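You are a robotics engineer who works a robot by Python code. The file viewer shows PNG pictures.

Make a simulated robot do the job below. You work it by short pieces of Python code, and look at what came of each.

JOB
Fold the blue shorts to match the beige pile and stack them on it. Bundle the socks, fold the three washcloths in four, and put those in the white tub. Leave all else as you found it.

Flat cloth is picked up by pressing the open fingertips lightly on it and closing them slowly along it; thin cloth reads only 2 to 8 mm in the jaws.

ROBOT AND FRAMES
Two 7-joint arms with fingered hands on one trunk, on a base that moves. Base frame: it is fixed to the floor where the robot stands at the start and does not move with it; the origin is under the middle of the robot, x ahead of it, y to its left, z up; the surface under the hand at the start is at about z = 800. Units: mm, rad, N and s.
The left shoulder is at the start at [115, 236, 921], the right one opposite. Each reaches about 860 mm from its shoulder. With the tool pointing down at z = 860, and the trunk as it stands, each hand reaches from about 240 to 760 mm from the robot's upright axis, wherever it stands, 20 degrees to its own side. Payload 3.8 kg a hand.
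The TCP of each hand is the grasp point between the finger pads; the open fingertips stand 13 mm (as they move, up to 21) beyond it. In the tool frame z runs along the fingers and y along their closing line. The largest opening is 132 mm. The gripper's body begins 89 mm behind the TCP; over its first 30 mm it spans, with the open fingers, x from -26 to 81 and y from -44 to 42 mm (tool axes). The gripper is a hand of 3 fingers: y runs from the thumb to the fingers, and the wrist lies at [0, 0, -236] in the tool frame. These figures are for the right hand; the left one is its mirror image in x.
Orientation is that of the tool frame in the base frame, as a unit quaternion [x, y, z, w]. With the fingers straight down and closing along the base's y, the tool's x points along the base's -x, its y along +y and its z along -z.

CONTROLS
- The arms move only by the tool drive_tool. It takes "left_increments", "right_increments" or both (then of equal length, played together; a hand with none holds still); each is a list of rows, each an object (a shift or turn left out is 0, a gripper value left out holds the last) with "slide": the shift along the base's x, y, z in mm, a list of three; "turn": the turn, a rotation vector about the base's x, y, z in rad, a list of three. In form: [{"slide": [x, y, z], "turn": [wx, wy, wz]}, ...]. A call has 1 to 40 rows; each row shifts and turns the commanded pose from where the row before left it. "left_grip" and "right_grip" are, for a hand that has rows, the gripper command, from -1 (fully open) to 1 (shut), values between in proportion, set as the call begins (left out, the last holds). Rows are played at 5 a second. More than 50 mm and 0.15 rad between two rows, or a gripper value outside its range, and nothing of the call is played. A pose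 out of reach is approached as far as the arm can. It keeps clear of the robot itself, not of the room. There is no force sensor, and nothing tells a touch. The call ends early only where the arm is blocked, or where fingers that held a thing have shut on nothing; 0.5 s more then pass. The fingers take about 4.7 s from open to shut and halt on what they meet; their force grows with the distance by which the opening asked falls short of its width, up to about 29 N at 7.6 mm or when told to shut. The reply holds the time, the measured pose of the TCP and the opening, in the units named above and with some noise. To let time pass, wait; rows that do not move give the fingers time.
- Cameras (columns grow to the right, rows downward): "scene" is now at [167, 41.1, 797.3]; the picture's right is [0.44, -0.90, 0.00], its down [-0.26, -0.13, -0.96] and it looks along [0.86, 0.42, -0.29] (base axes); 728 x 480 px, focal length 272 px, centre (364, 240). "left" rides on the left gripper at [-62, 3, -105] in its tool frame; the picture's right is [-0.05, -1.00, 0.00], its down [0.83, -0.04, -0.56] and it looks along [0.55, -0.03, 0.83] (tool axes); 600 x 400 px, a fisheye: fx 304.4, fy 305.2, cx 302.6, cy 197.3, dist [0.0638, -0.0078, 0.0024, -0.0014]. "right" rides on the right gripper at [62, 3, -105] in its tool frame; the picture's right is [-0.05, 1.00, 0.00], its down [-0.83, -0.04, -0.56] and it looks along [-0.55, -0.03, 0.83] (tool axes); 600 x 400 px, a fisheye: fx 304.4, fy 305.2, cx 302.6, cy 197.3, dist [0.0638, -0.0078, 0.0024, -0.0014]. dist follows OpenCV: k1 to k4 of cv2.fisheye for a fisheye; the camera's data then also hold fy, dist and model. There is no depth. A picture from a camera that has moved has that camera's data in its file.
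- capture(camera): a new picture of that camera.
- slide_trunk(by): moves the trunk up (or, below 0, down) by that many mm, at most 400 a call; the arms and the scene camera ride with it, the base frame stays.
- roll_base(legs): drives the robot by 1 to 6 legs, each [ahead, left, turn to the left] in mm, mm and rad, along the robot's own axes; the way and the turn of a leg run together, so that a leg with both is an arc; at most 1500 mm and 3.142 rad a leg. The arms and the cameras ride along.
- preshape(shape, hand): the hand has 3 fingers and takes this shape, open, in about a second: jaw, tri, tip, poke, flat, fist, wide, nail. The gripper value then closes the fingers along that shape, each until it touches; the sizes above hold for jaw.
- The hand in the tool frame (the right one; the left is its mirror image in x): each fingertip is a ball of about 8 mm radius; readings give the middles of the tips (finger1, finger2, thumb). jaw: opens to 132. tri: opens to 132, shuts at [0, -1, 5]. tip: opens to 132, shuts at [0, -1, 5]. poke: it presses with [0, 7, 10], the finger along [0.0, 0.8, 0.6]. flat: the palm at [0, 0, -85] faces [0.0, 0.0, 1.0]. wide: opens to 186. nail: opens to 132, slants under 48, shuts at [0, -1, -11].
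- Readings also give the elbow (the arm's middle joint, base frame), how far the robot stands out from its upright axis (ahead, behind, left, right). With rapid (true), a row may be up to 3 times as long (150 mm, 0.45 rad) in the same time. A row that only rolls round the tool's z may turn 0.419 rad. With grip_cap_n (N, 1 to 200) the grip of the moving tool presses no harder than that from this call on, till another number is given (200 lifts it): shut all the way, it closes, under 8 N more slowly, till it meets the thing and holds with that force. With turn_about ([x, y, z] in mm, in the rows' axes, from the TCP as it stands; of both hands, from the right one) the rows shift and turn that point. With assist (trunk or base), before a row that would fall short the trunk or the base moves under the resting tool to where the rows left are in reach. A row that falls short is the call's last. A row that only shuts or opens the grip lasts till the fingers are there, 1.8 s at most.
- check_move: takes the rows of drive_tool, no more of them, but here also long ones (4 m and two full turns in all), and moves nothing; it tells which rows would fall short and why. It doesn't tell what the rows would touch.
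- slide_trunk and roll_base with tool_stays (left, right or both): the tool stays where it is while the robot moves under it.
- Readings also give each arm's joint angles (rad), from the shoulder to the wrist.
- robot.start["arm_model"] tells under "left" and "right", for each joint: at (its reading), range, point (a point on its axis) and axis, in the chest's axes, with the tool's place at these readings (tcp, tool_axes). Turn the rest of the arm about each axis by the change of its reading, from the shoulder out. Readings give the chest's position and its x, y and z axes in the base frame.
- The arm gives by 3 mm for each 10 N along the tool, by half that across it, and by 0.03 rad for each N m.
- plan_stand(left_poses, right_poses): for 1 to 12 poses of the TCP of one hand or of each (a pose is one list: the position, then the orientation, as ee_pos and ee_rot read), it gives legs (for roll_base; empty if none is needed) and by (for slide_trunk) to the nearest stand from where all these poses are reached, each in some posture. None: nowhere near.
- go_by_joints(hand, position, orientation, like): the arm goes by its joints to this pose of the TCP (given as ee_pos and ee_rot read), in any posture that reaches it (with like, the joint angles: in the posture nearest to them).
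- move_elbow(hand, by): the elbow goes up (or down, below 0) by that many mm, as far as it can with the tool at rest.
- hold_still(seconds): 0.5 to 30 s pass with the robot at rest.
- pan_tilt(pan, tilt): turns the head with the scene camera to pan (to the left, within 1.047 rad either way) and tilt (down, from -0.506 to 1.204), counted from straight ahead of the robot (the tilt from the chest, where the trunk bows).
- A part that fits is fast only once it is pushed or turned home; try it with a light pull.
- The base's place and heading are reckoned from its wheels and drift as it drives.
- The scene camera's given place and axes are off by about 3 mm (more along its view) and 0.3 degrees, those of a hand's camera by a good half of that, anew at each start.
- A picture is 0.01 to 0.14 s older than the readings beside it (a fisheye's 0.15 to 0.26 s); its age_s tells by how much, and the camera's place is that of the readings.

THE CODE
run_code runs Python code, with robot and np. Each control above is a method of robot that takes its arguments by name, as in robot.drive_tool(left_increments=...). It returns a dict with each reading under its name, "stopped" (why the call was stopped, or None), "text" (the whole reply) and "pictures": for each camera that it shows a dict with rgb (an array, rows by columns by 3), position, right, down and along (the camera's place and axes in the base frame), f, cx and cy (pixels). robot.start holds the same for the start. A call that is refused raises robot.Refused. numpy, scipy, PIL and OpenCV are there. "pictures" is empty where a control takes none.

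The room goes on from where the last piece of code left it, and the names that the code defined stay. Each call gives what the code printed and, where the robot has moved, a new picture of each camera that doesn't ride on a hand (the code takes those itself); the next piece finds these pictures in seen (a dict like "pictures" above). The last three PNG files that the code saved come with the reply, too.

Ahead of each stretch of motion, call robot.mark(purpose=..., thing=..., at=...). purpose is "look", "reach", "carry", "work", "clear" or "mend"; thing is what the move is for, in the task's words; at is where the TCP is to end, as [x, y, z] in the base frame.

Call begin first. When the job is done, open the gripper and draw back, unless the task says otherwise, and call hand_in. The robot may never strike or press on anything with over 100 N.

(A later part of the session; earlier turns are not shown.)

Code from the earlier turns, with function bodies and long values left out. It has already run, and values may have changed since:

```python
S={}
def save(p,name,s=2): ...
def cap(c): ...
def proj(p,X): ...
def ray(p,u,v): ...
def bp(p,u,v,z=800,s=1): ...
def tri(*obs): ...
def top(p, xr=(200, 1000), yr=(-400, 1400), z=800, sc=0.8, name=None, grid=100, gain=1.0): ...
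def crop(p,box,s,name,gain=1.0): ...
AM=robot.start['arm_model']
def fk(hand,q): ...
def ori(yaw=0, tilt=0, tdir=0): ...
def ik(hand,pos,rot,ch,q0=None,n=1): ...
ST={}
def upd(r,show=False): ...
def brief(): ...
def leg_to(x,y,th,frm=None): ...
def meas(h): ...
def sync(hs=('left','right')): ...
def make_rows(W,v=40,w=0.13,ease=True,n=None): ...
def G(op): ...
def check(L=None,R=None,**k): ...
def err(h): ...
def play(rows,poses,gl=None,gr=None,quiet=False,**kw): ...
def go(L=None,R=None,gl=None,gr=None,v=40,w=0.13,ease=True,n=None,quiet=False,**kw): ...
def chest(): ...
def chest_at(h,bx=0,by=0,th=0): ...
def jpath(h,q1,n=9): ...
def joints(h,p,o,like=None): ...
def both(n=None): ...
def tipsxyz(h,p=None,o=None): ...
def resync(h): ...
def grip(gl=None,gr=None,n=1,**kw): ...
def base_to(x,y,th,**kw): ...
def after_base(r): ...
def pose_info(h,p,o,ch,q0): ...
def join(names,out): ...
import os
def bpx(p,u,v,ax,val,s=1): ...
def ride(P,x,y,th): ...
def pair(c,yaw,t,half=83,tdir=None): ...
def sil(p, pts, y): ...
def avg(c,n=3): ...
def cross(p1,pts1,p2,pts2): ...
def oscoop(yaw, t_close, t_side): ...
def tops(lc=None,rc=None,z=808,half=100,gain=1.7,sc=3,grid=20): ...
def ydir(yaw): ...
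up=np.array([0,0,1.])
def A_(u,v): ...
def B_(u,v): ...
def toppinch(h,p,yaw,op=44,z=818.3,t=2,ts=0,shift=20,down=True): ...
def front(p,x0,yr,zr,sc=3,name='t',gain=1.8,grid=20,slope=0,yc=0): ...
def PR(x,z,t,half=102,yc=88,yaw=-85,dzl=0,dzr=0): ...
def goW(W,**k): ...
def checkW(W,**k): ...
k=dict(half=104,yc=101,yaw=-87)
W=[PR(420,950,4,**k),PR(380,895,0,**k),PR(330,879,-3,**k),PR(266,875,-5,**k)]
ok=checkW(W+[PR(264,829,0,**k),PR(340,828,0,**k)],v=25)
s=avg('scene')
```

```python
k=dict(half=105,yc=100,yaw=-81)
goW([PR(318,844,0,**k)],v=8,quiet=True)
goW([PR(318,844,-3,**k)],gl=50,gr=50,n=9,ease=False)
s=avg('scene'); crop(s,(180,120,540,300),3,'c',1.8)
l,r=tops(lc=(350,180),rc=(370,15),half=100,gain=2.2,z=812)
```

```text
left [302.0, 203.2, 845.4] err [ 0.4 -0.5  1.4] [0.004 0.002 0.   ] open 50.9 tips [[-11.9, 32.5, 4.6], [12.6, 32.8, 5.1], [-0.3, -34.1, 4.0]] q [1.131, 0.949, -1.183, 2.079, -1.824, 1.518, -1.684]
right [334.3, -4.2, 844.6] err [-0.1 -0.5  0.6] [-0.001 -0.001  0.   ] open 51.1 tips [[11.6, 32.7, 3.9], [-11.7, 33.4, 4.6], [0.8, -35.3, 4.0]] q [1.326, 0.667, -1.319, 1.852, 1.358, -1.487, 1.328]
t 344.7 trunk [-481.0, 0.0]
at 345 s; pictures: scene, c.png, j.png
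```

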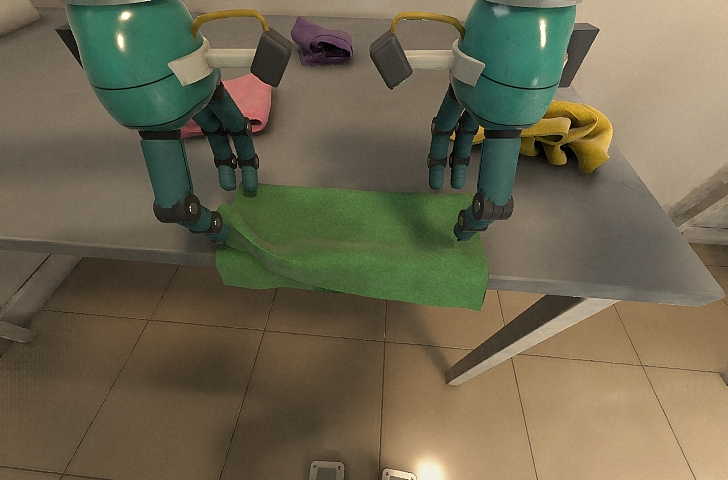

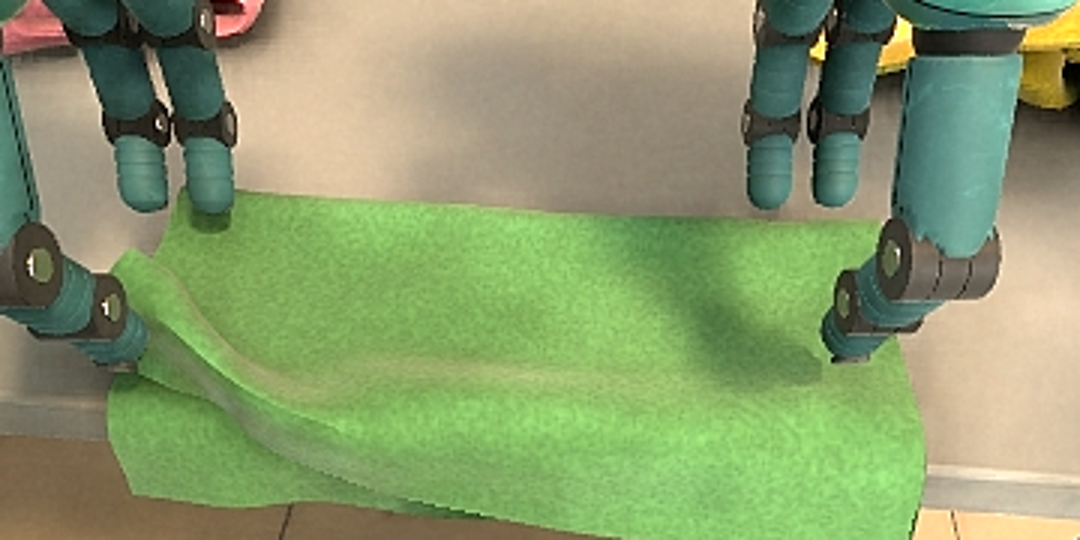

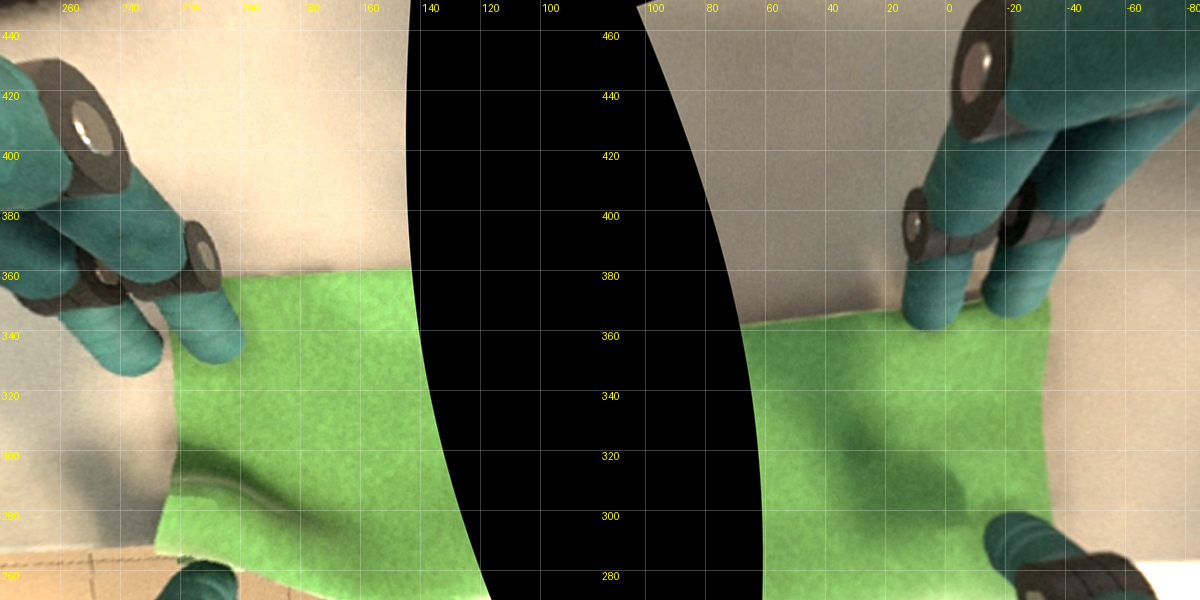

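```python
o=oscoop(-87,-18,0)
go(L=[((306,190,846),o),((307,189,833.5),o)],R=[((318,-6,846),o),((317,-7,834),o)],v=8,w=0.1)
go(L=[((392,193,833.5),o)],R=[((402,-3,834),o)],v=12)
s=avg('scene'); crop(s,(180,90,540,290),3,'c',1.8)
l,r=tops(lc=(370,180),rc=(380,15),half=100,gain=2.2,z=812)
```

```text
left [307.3, 188.6, 834.7] err [ 0.3 -0.4  1.2] [ 0.     0.002 -0.005] open 50.9 tips [[-11.9, 32.5, 4.6], [12.6, 32.8, 5.1], [-0.3, -34.1, 4.0]] q [1.164, 0.82, -1.19, 1.782, -1.588, 1.597, -1.965]
right [317.3, -7.5, 834.7] err [ 0.3 -0.5  0.7] [-0.001 -0.     0.004] open 51.1 tips [[11.6, 32.7, 3.9], [-11.7, 33.4, 4.6], [0.8, -35.3, 4.0]] q [1.288, 0.614, -1.285, 1.655, 1.581, -1.559, 1.255]
t 346.3 trunk [-481.0, 0.0]
left [392.0, 192.4, 834.5] err [ 0.  -0.6  1. ] [-0.004  0.001 -0.003] open 50.9 tips [[-11.9, 32.5, 4.6], [12.6, 32.8, 5.1], [-0.3, -34.1, 4.0]] q [1.255, 0.693, -1.189, 1.384, -1.569, 1.634, -2.217]
right [401.8, -4.0, 835.0] err [-0.2 -1.   1. ] [-0.001  0.003  0.002] open 50.4 tips [[11.6, 32.7, 3.9], [-11.7, 32.5, 5.2], [0.8, -35.3, 4.0]] q [1.365, 0.496, -1.279, 1.239, 1.616, -1.597, 0.974]
t 348.6 trunk [-481.0, 0.0]
at 349 s; pictures: scene, c.png, j.png
```

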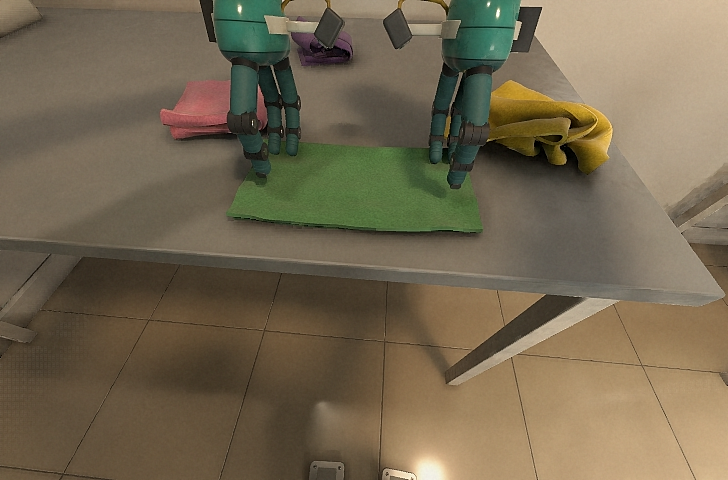

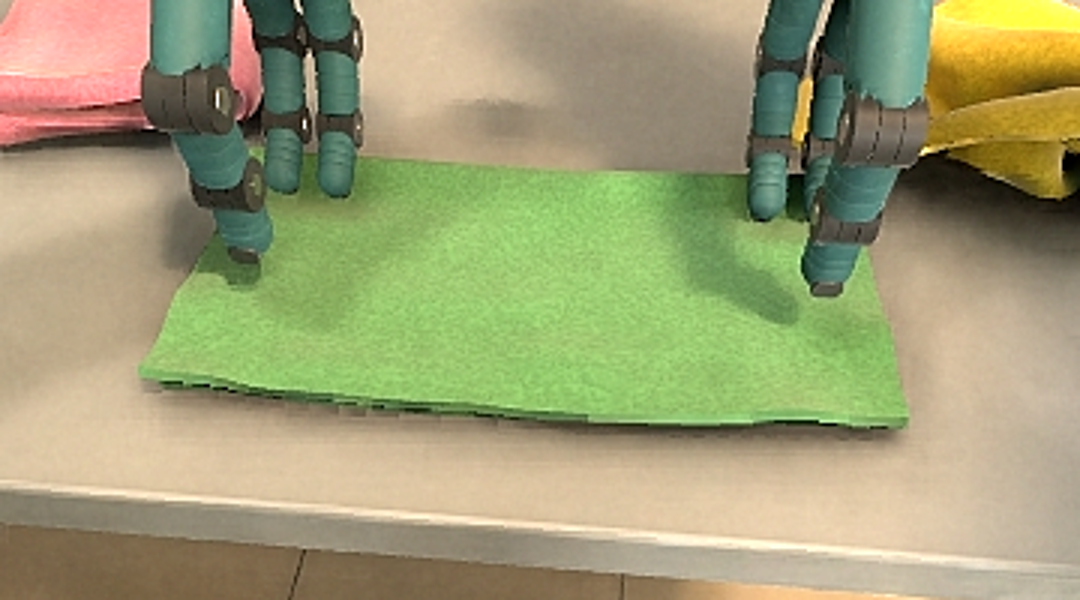

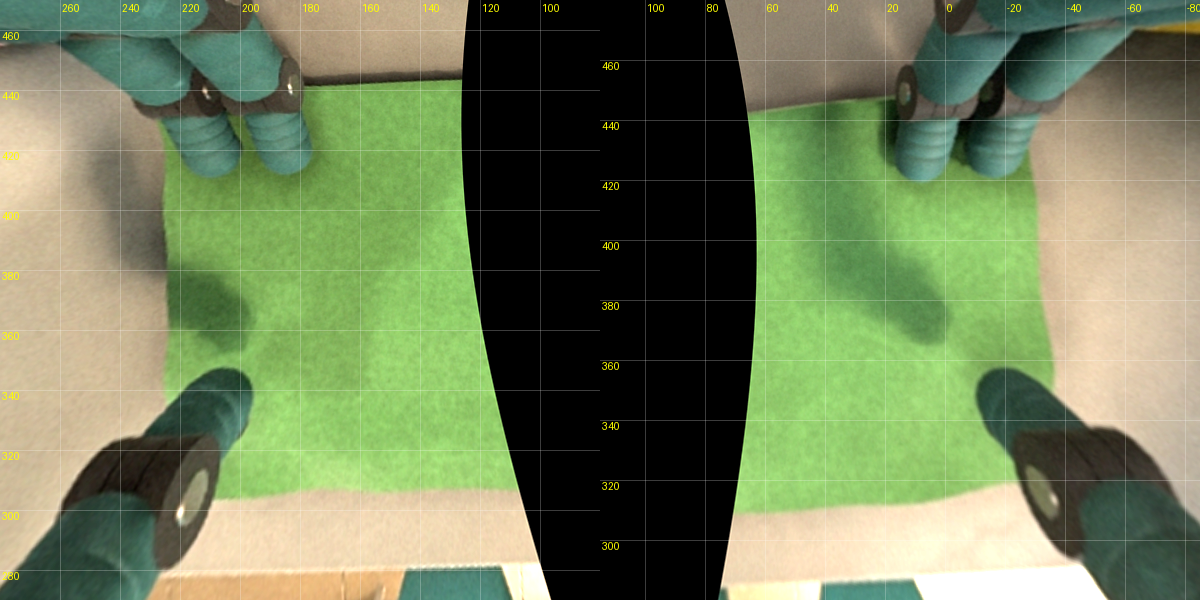

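```python
robot.mark(purpose="reach", thing="green washcloth", at=[383,-9,820])
yw=3.5; yd=ydir(yw)
L=[((392,195,875),oscoop(-87,-14,0)),((390,300,930),ori(-87)),((385,440,950),ori(-87))]
R=[((400,-4,862),oscoop(-80,-12,0)),((390,-8,866),oscoop(-35,0,0)),((383,-10,852),oscoop(yw,6.5,0))]
r=check(L=L,R=R,v=35,w=0.14)
if 'every row' in r['text']:
    go(L=L,R=R,v=35,w=0.14)
    r=cap('right'); save(r,'right'); top(r,xr=(290,490),yr=(-110,110),z=810,sc=4,grid=20,name='t',gain=2)
```

```text
14 rows: every row is in reach
left fingertips at the last pose, as now bent (base frame): [[419.0, 429.0, 946.0], [418.0, 453.0, 946.0], [351.0, 437.0, 947.0]]
right fingertips at the last pose, as now bent (base frame): [[369.0, 22.0, 851.0], [393.0, 23.0, 850.0], [385.0, -45.0, 845.0]]
left [385.4, 439.1, 950.7] err [ 0.4 -0.9  0.7] [ 0.001  0.001 -0.004] open 50.9 tips [[-11.9, 32.5, 4.6], [12.0, 33.7, 5.0], [-0.3, -34.1, 4.0]] q [1.133, 1.433, -0.99, 1.752, -1.534, 1.515, -2.546]
right [382.9, -10.4, 852.7] err [-0.1 -0.4  0.7] [ 0.003 -0.001 -0.001] open 50.9 tips [[11.6, 32.7, 3.9], [-11.3, 33.6, 4.9], [0.8, -35.3, 4.0]] q [1.356, 0.757, -1.332, 1.78, 1.403, -1.316, -0.293]
t 351.8 trunk [-481.0, 0.0]
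at 352 s; pictures: scene, right.png, t.png
```

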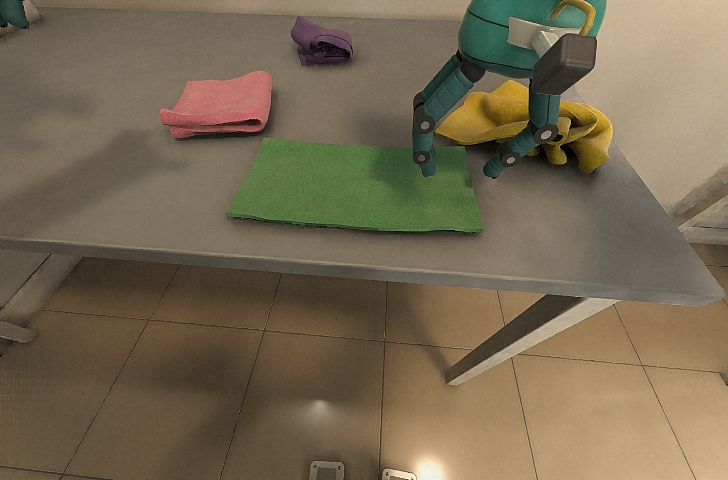

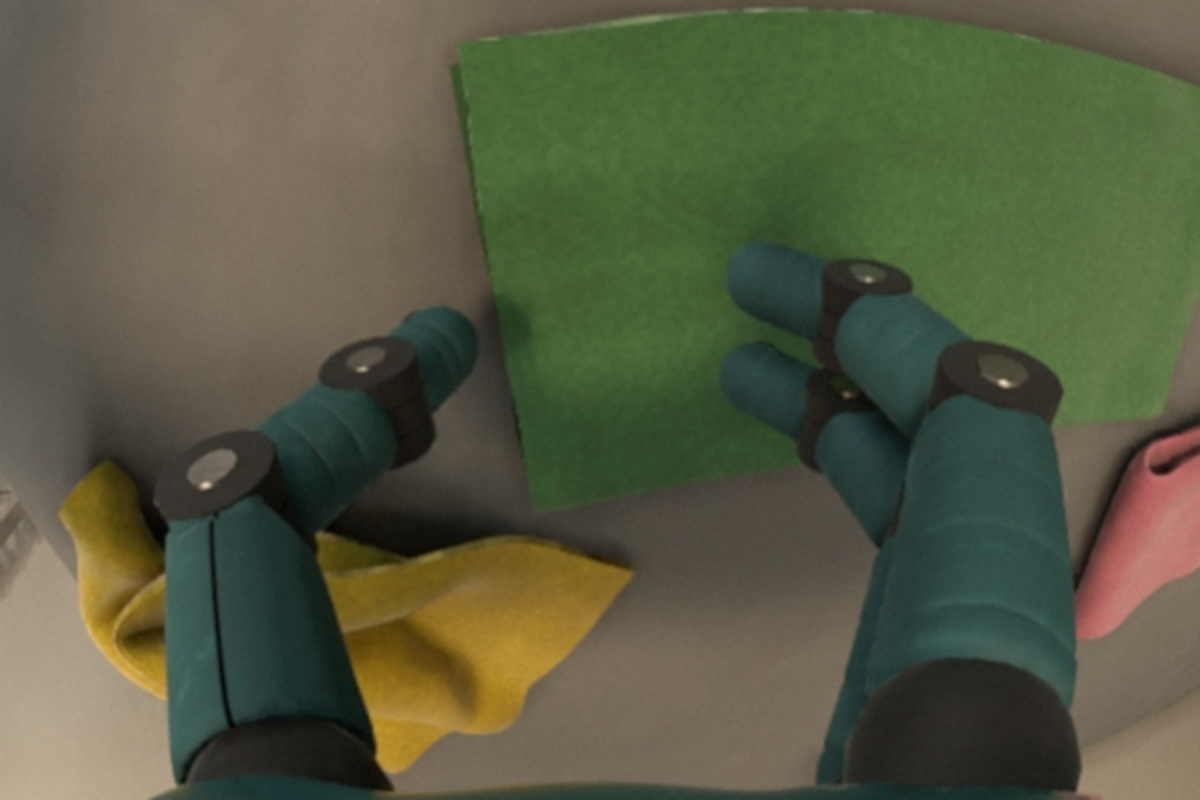

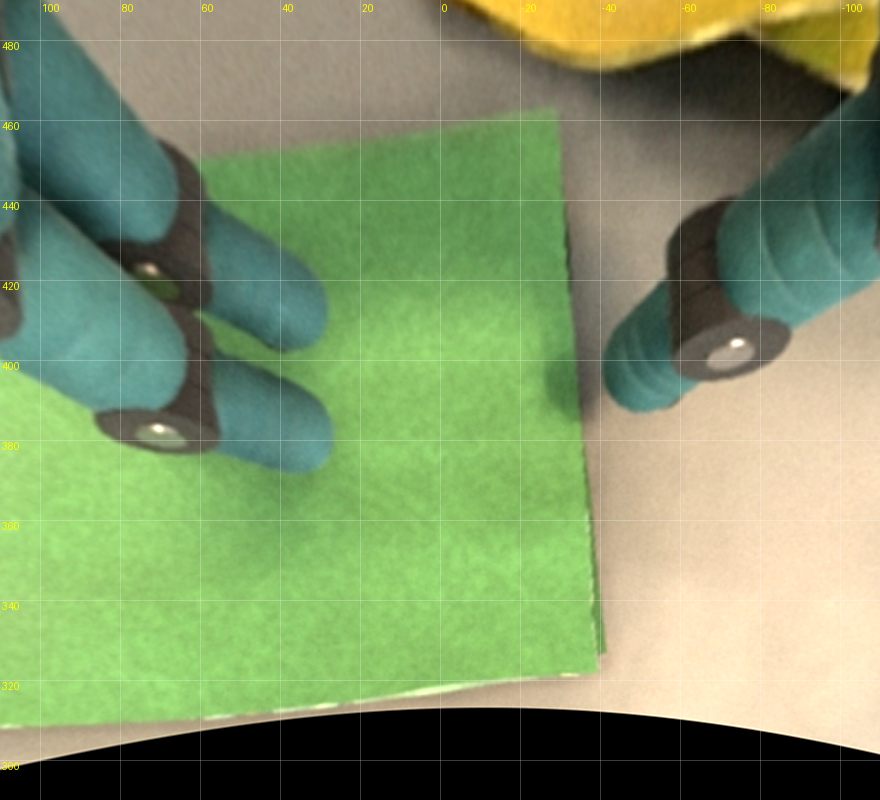

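```python
p0=np.array([385,-11.5,819.5])
go(R=[(p0,oscoop(yw,6.5,0))],v=9)
robot.mark(purpose="work", thing="green washcloth", at=[374,170,850])
go(R=[(p0+12*yd,oscoop(yw,10,0)),(p0+23*yd+[0,0,-0.3],oscoop(yw,16,0))],gr=0,n=9,ease=False)
grip(gr=0,n=2)
r=cap('right'); save(r,'right')
```

```text
right [385.2, -12.1, 821.2] err [ 0.2 -0.6  1.7] [ 0.001 -0.003 -0.003] open 51.1 tips [[11.6, 32.7, 3.9], [-11.3, 33.6, 4.9], [-0.5, -34.1, 4.4]] q [1.309, 0.73, -1.358, 1.735, 1.354, -1.276, -0.316]
t 353.5 trunk [-481.0, 0.0]
right [384.7, 10.1, 823.2] err [ 1.1 -1.4  4. ] [-0.002 -0.004 -0.001] open 0.0 tips [[12.2, 8.9, 7.3], [-11.9, 9.2, 6.3], [0.1, -13.5, 5.5]] q [1.243, 0.754, -1.297, 1.742, 1.382, -1.155, -0.38]
t 355.8 trunk [-481.0, 0.0]
right [384.5, 11.5, 822.8] err [0.9 0.  3.6] [ 0.004 -0.005  0.003] open 0.0 [[12.2, 4.3, 5.3], [-11.4, 4.9, 4.9], [0.0, -11.1, 4.5]]
t 356.5
at 357 s; pictures: scene, right.png
```

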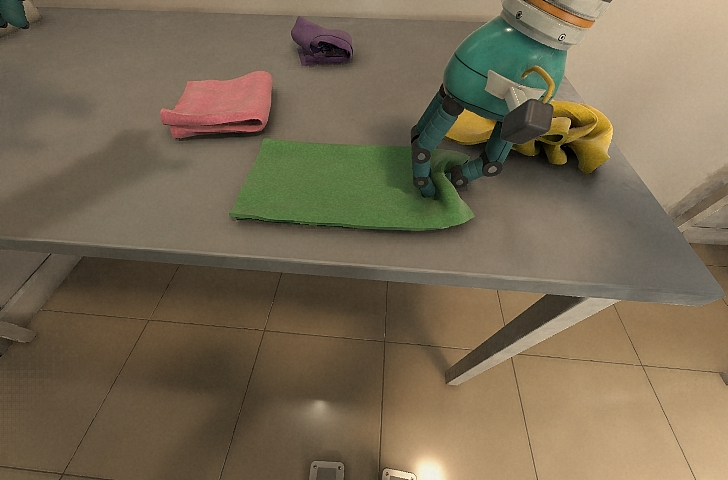

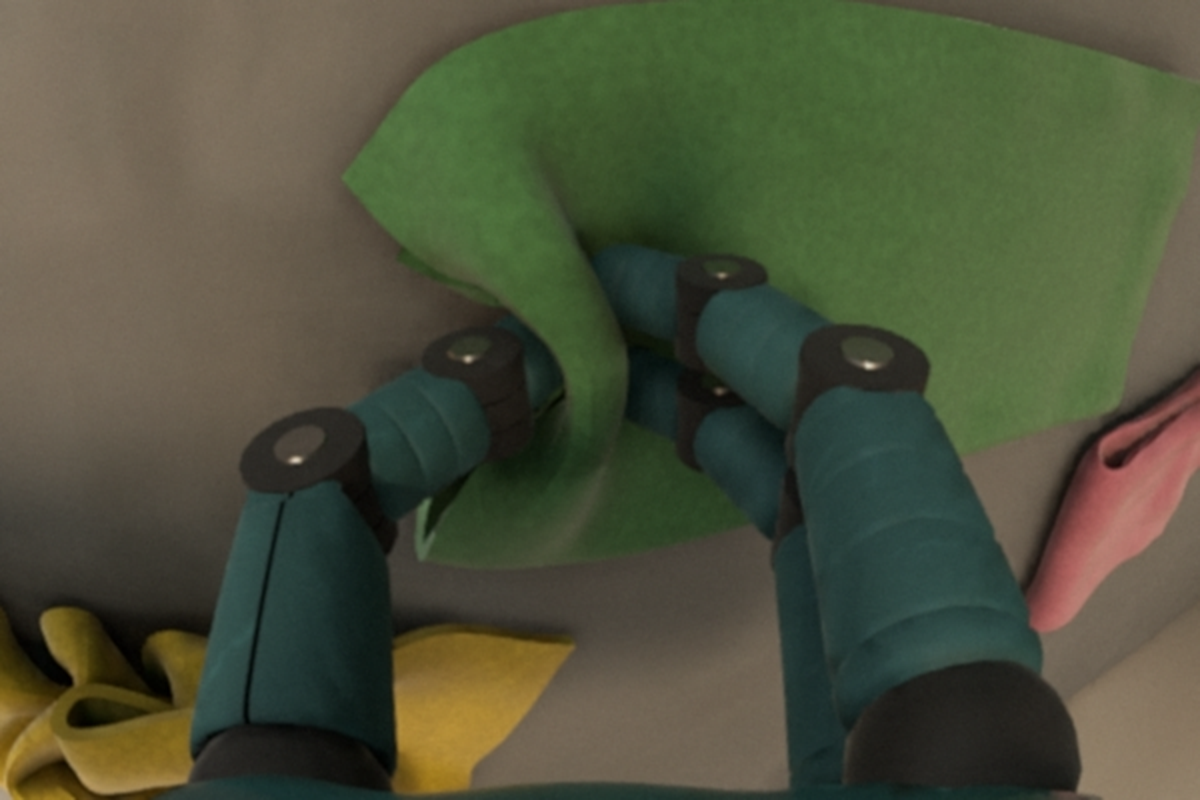

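```python
P=p0+23*yd; P[2]=0; ex=np.array([1.,0,0])
R=[(P+8*yd+845*up,oscoop(yw,10,0)),(P+40*yd+874*up,oscoop(yw,0,0)),(P+86*yd+892*up,oscoop(yw,-10,0)),(P+131*yd+877*up-ex,oscoop(yw,-20,0)),(P+158*yd+850*up-2*ex,oscoop(yw,-26,0))]
r=check(R=R,v=17)
if 'every row' in r['text']:
    go(R=R,v=17)
    s=avg('scene'); crop(s,(200,100,400,250),5,'c',1.8)
    r=cap('right'); save(r,'right'); top(r,xr=(280,500),yr=(50,270),z=812,sc=4,grid=20,name='t',gain=2)
```

```text
14 rows: every row is in reach
right fingertips at the last pose, as now bent (base frame): [[360.0, 169.0, 843.0], [384.0, 171.0, 844.0], [373.0, 156.0, 852.0]]
right [371.6, 168.3, 850.8] err [-0.4 -0.9  0.8] [-0.002 -0.     0.001] open 0.0 tips [[12.5, 4.0, 4.5], [-12.2, 3.7, 4.1], [0.0, -11.1, 4.5]] q [1.674, -0.304, -1.511, 0.511, 1.433, -1.735, -0.449]
t 359.7 trunk [-481.0, 0.0]
at 360 s; pictures: scene, c.png, right.png, t.png
```

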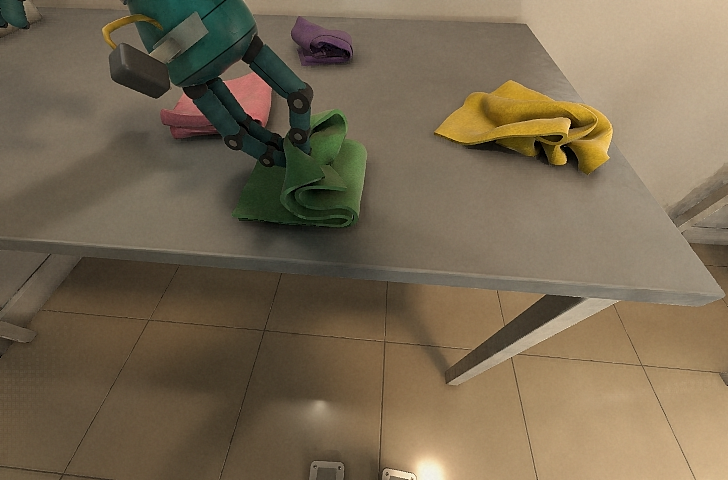

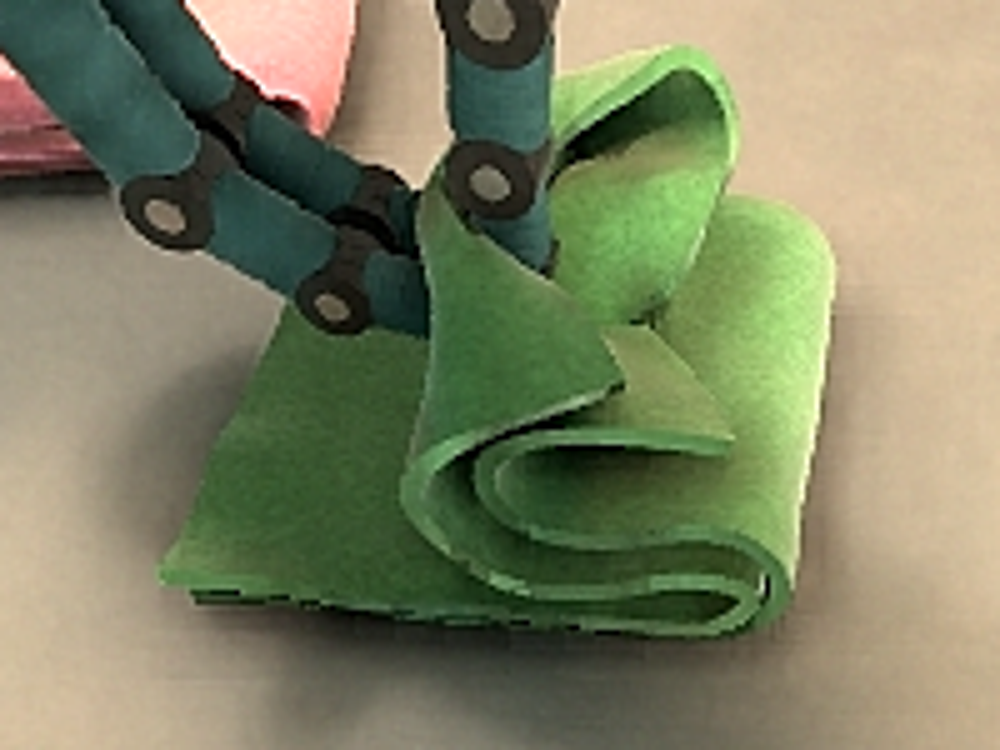

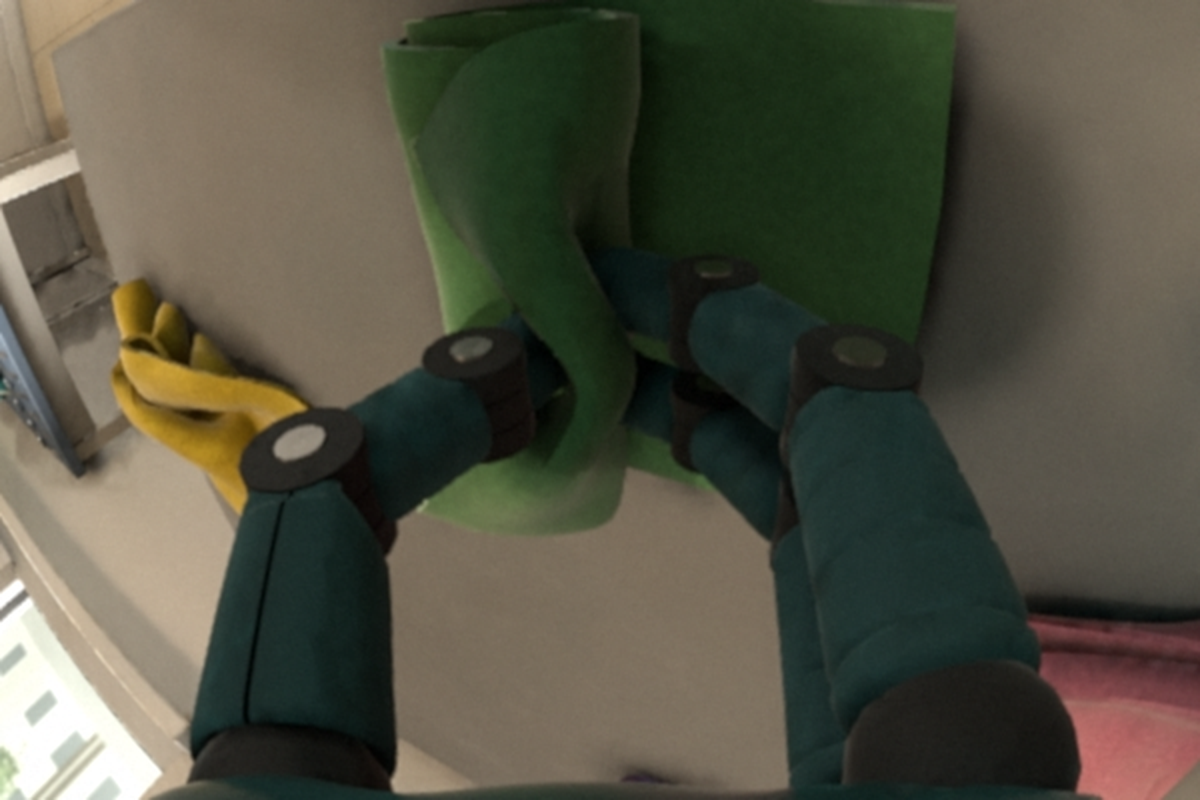

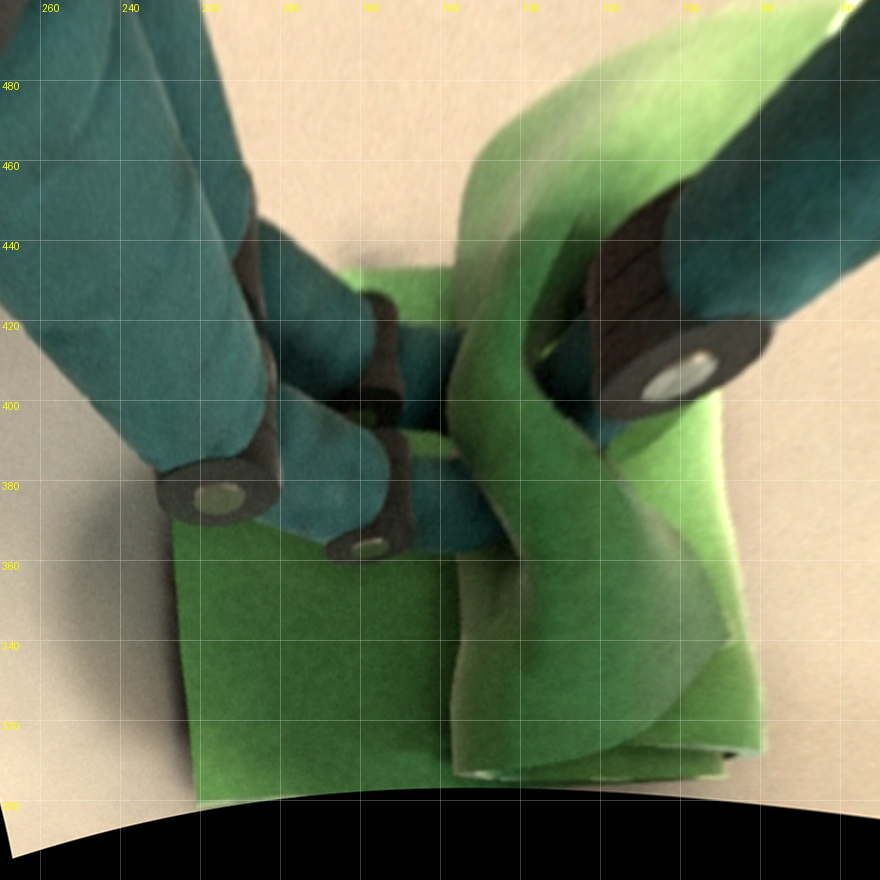

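```python
Q=P-2*ex
R0_=[(Q+166*yd+849*up,oscoop(yw,-24,0))]
R1=[(Q+186*yd+854*up,oscoop(yw,6,0))]
R2=[(Q+215*yd+854*up,oscoop(yw,14,0)),(Q+248*yd+850*up,oscoop(yw,17,0)),(Q+254*yd+890*up,oscoop(yw,18,0))]
r=check(R=R0_+R1+R2,v=12)
if 'every row' in r['text']:
    go(R=R0_,n=2,quiet=True)
    go(R=R1,gr=50,n=8,ease=False,quiet=True)
    go(R=R2,v=12)
    s=avg('scene'); crop(s,(190,100,390,250),5,'c',1.8)
    r=cap('right'); save(r,'right'); top(r,xr=(280,500),yr=(50,290),z=818,sc=4,grid=20,name='t',gain=2)
```

```text
15 rows: every row is in reach
right fingertips at the last pose, as now bent (base frame): [[354.0, 269.0, 887.0], [378.0, 270.0, 888.0], [367.0, 255.0, 883.0]]
right [365.7, 264.1, 890.2] err [-0.4 -0.9  0.2] [-0.001  0.002  0.   ] open 50.2 tips [[11.9, 32.9, 5.7], [-12.2, 32.9, 4.9], [0.0, -34.2, 4.1]] q [1.55, 0.094, -1.265, 1.178, 1.445, -1.223, -0.237]
t 365.4 trunk [-481.0, 0.0]
at 365 s; pictures: scene, c.png, right.png, t.png
```

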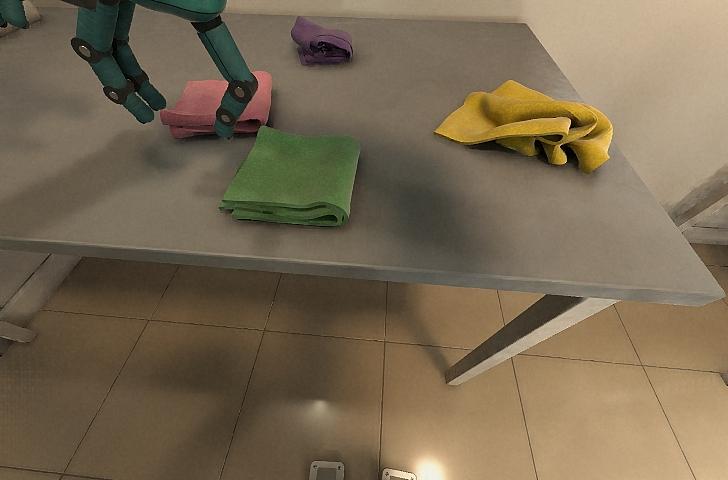

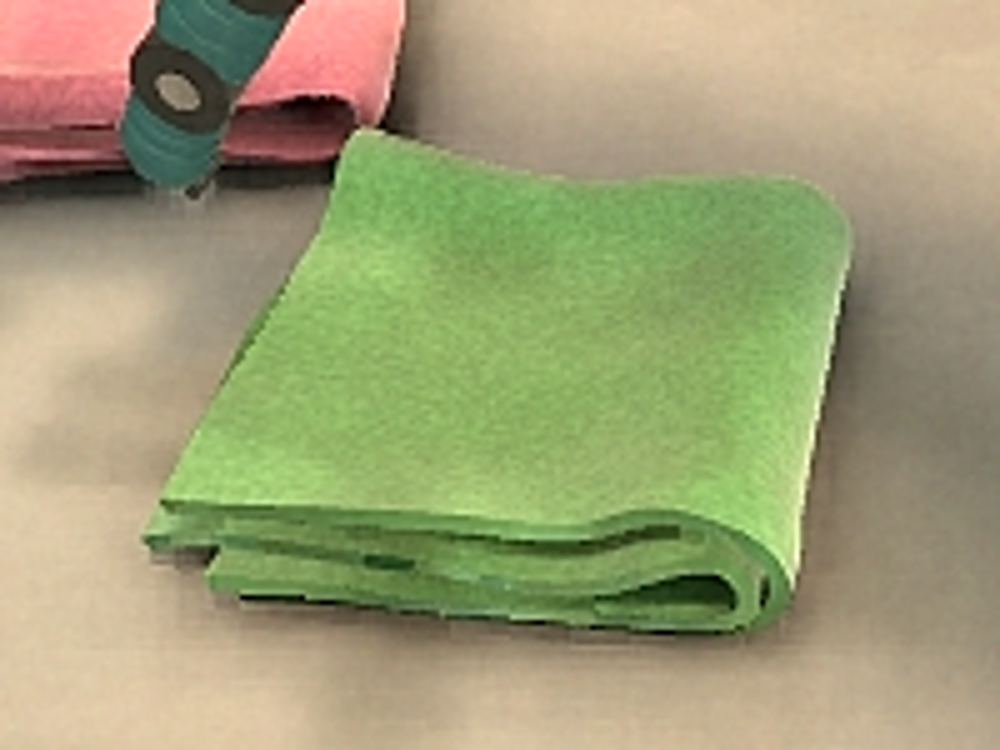

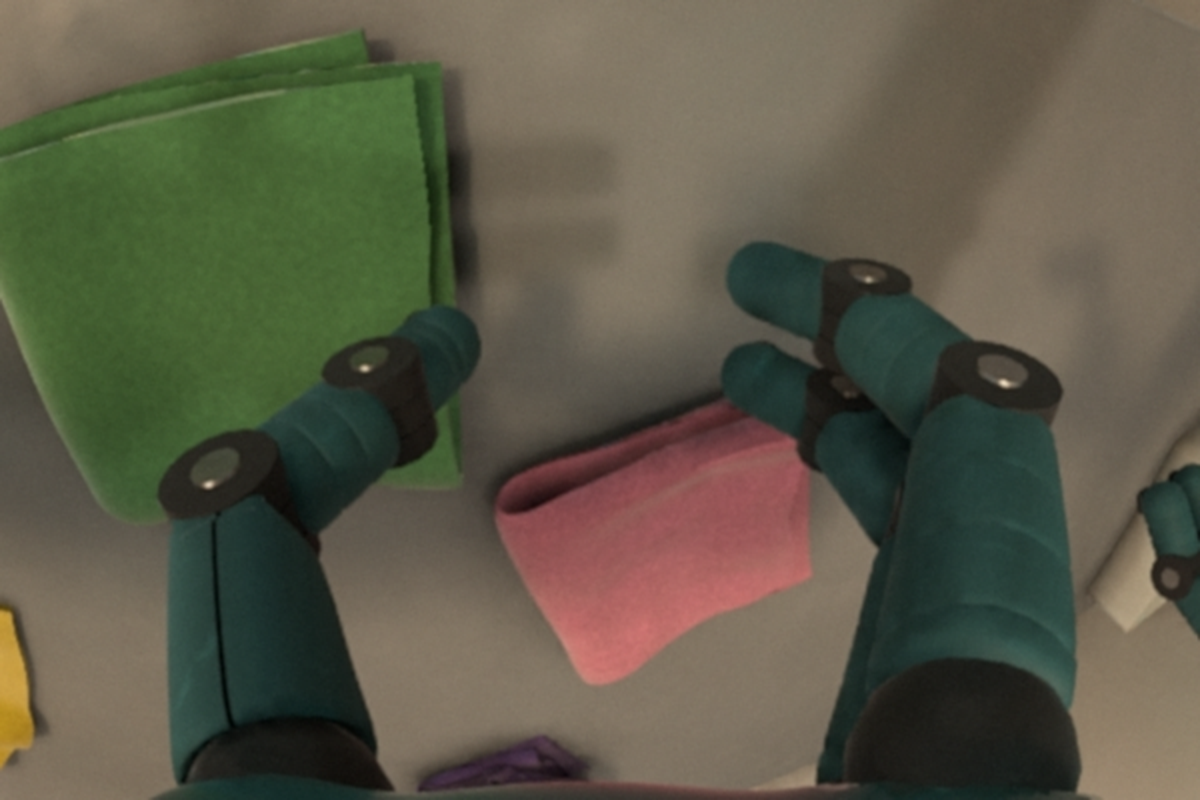

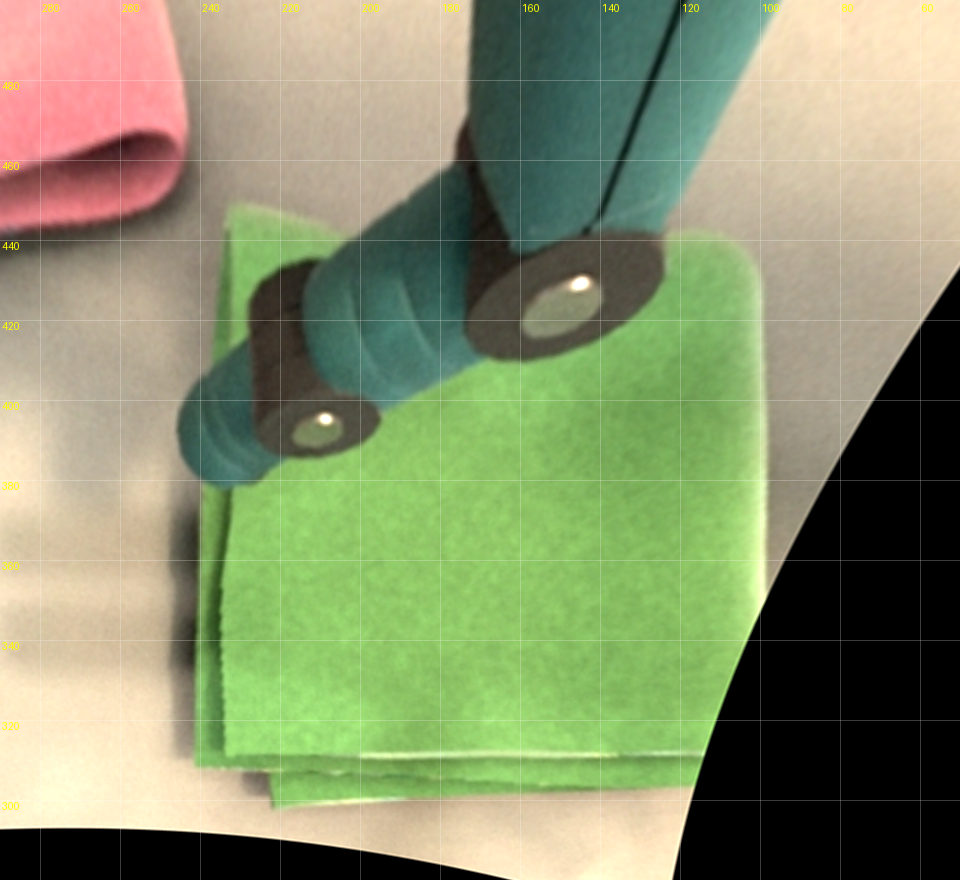

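```python
S['green_done']=s
b=S['gr0']
print('leg foot',bp(b,433,427,0),bp(s,450,384,0))
print('wheels',bp(s,325,462,60),bp(s,398,470,60))
print({k:v for k,v in ST.items() if 'stand' in k or 'out' in k})
print(AM['right']['range'],AM['left']['range'])
crop(s,(425,65,625,185),6,'c',1.5)
top(s,xr=(400,720),yr=(-280,40),z=808,sc=3,name='t',grid=20,gain=1.4)
```

```text
leg foot [ 315.14351618 -214.72557787    0.        ] [ 316.39870508 -218.25392139    0.        ]
wheels [ 62.51745213 149.83475843  60.        ] [ 73.25673535 -52.00714553  60.        ]
{'stands out': [510.0, 280.0, 590.0, 310.0], "left joints allow a turn about the tool's z of": [0.349, -5.411], "right joints allow a turn about the tool's z of": [3.316, -2.618]}
[[-1.15192, 2.96706], [-0.40143, 2.56563], [-2.56563, 2.56563], [0.03491, 2.51327], [-2.86234, 2.86234], [-2.00713, 2.00713], [-3.00197, 3.00197]] [[-1.15192, 2.96706], [-0.40143, 2.56563], [-2.56563, 2.56563], [0.03491, 2.51327], [-2.86234, 2.86234], [-2.00713, 2.00713], [-3.00197, 3.00197]]
at 365 s; pictures: c.png, t.png
```

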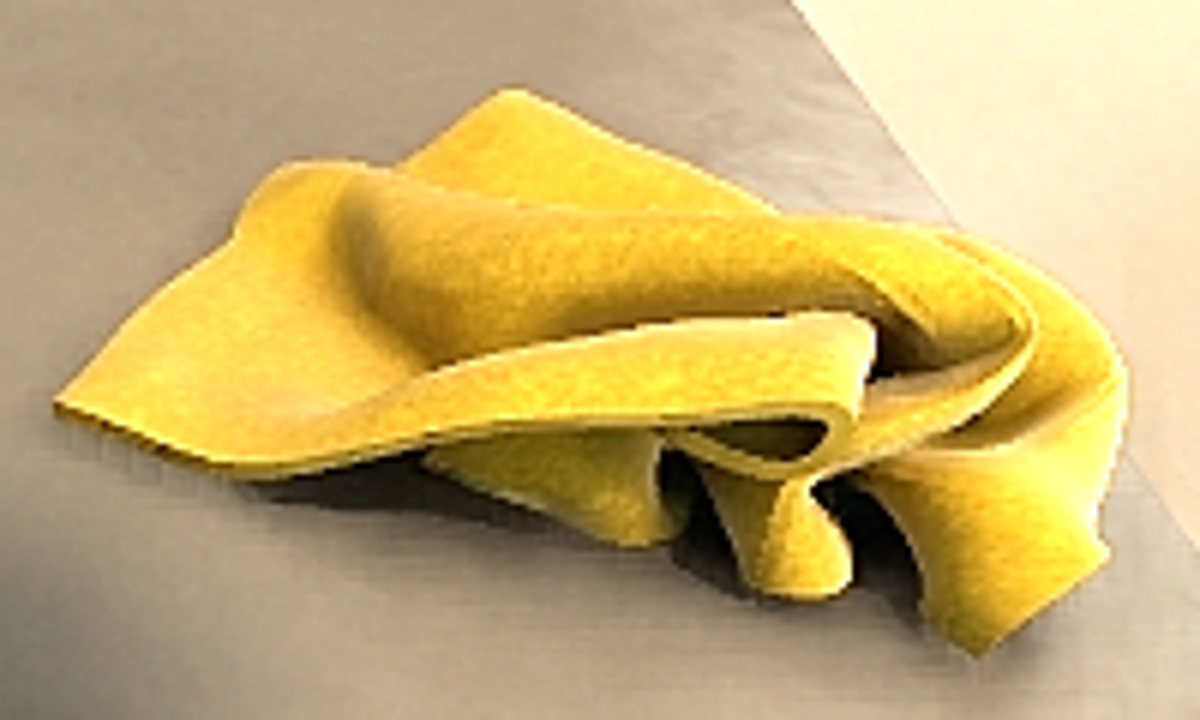

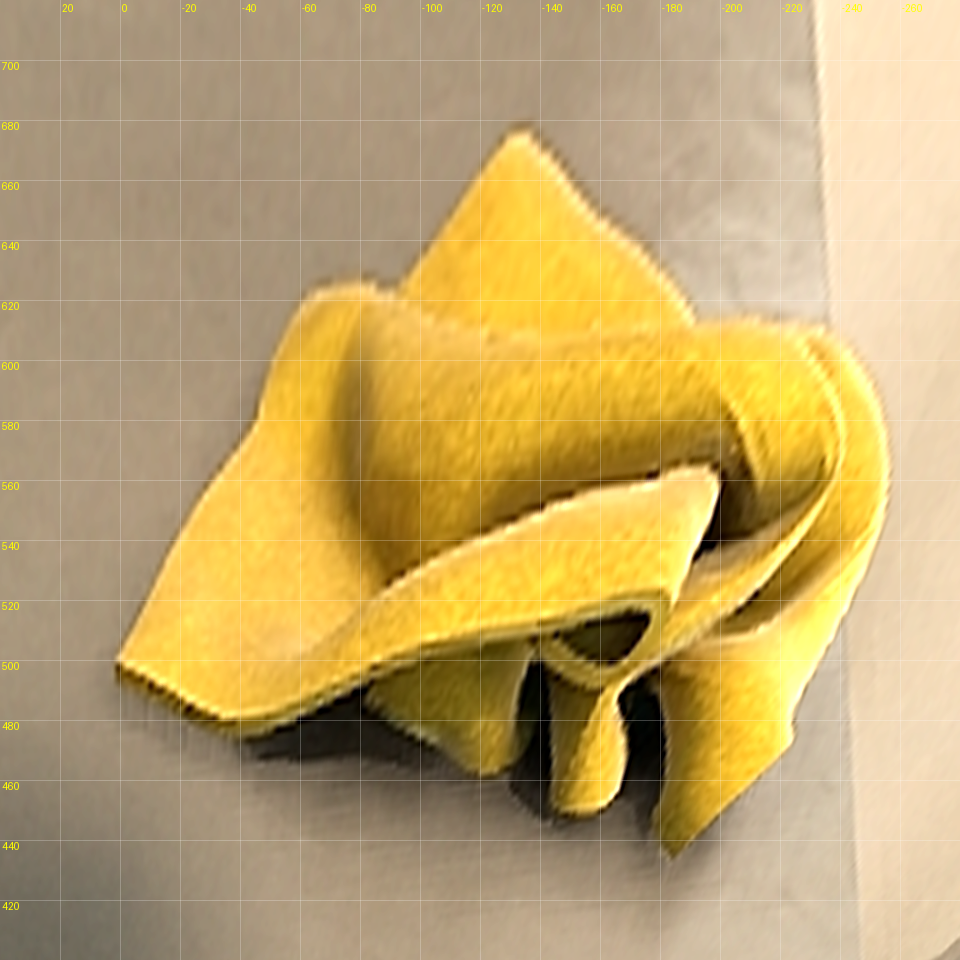

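```python
for k_ in ('l10','r10','r1','sock','g','b','a'):
    p=S[k_]; uv=proj(p,np.array([[650,-125,812.],[560,-110,812.]])); print(k_,p['position'],uv.round())
def around(p,c,hw,sc,name,gain=1.5):
    u,v=proj(p,np.array([c],float))[0]; crop(p,(int(u-hw),int(v-hw),int(u+hw),int(v+hw)),sc,name,gain)
around(S['r10'],(600,-120,812),90,4,'a1'); around(S['g'],(600,-120,812),90,4,'a2',1.3); join(['a1','a2'],'j'); os.remove('a1.png'); os.remove('a2.png')
around(S['l10'],(600,-120,812),110,4,'c')
```

```text
l10 [ 687.7  156.3 1084. ] [[432. 206.]
 [384. 260.]]
r10 [ 466.4 -211.9 1023.1] [[276. 202.]
 [341. 137.]]
r1 [ 367.4   80.1 1334.7] [[207. 175.]
 [205. 133.]]
sock [ 630.8  199.8 1004.7] [[-66.  17.]
 [-61. -85.]]
g [ 329.1   79.3 1054.5] [[487. 221.]
 [505. 264.]]
b [ 169.7   63.3 1061.5] [[786. 322.]
 [778. 366.]]
a [ 185.8   28.5 1048.7] [[551. 185.]
 [548. 216.]]
at 365 s; pictures: j.png, c.png
```

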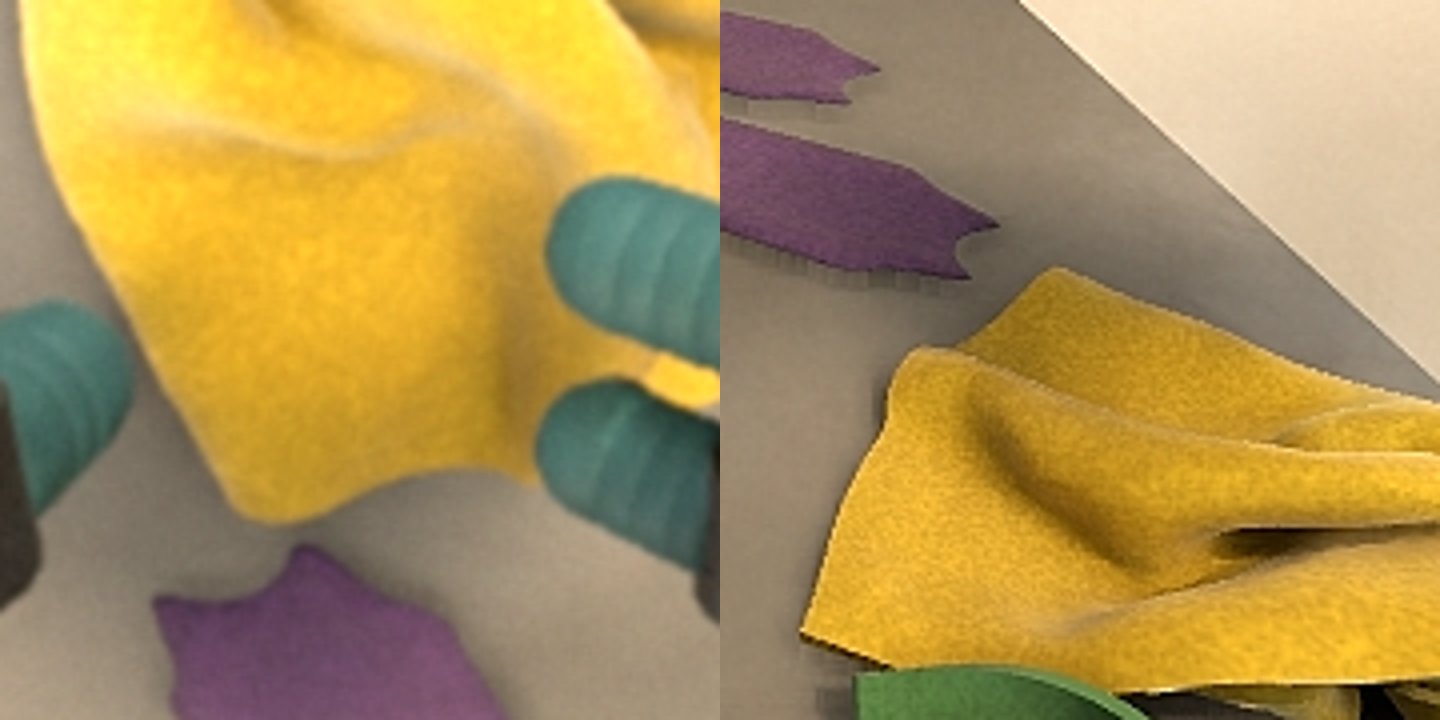

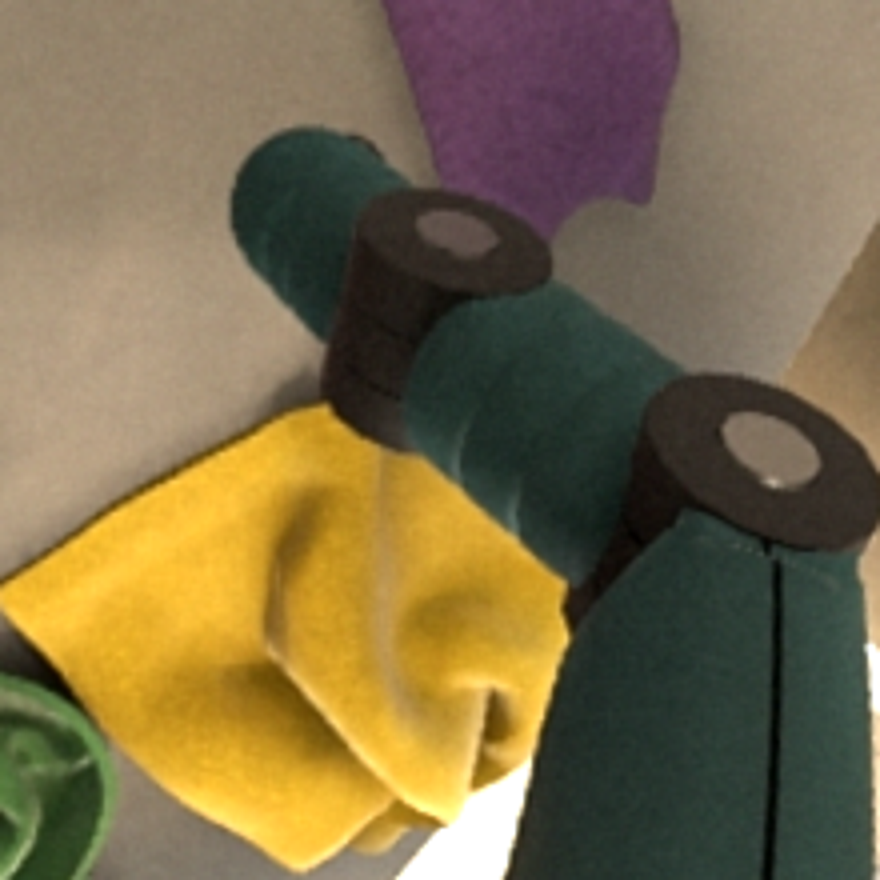

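```python
robot.mark(purpose="reach", thing="yellow washcloth", at=[515,-45,820])
base_to(20,-50,0.035)
L=[((480,150,925),ori(-55)),((514,-44,868),ori(-20))]
R=[((440,-100,935),oscoop(-10,6,0)),((470,-290,935),oscoop(-35,0,0))]
r=check(L=L,R=R,v=40)
if 'every row' in r['text']:
    go(L=L,R=R,gl=42,gr=45,v=40)
    l=cap('left'); save(l,'left'); top(l,xr=(440,620),yr=(-140,60),z=808,sc=4.5,grid=20,name='t',gain=1.4)
```

```text
left [446.9, 353.2, 950.7] [0.69, 0.724, 0.001, -0.002] open 50.9 q [1.134, 1.431, -0.99, 1.751, -1.536, 1.515, -2.546] elbow [177.9, 483.1, 1202.9]
right [427.0, 178.2, 890.1] [-0.029, 0.987, 0.157, -0.006] open 50.2 q [1.548, 0.094, -1.265, 1.178, 1.445, -1.223, -0.237] elbow [355.0, -183.1, 1132.8]
t 367.1 base [20.5, -44.1, 0.038] trunk [-481.0, 1.0]
14 rows: every row is in reach
left fingertips at the last pose, as now bent (base frame): [[536.0, -17.0, 863.0], [514.0, -7.0, 863.0], [502.0, -75.0, 864.0]]
right fingertips at the last pose, as now bent (base frame): [[479.0, -256.0, 930.0], [499.0, -270.0, 930.0], [450.0, -318.0, 931.0]]
left [513.7, -43.4, 867.4] err [-0.3  0.6 -0.6] [0.002 0.002 0.001] open 42.7 tips [[-11.8, 30.0, 5.3], [12.2, 29.4, 5.4], [-0.1, -30.2, 5.1]] q [1.412, 0.356, -1.169, 1.23, -1.838, 1.56, -0.836]
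right [469.5, -290.2, 935.3] err [-0.5 -0.2  0.3] [-0.005  0.004 -0.   ] open 44.9 tips [[12.3, 31.7, 6.0], [-11.5, 31.0, 4.9], [-0.3, -32.3, 4.5]] q [1.356, 1.22, -1.225, 1.861, 1.58, -1.466, 0.007]
t 370.5 trunk [-481.0, 1.0]
at 371 s; pictures: scene, left.png, t.png
```

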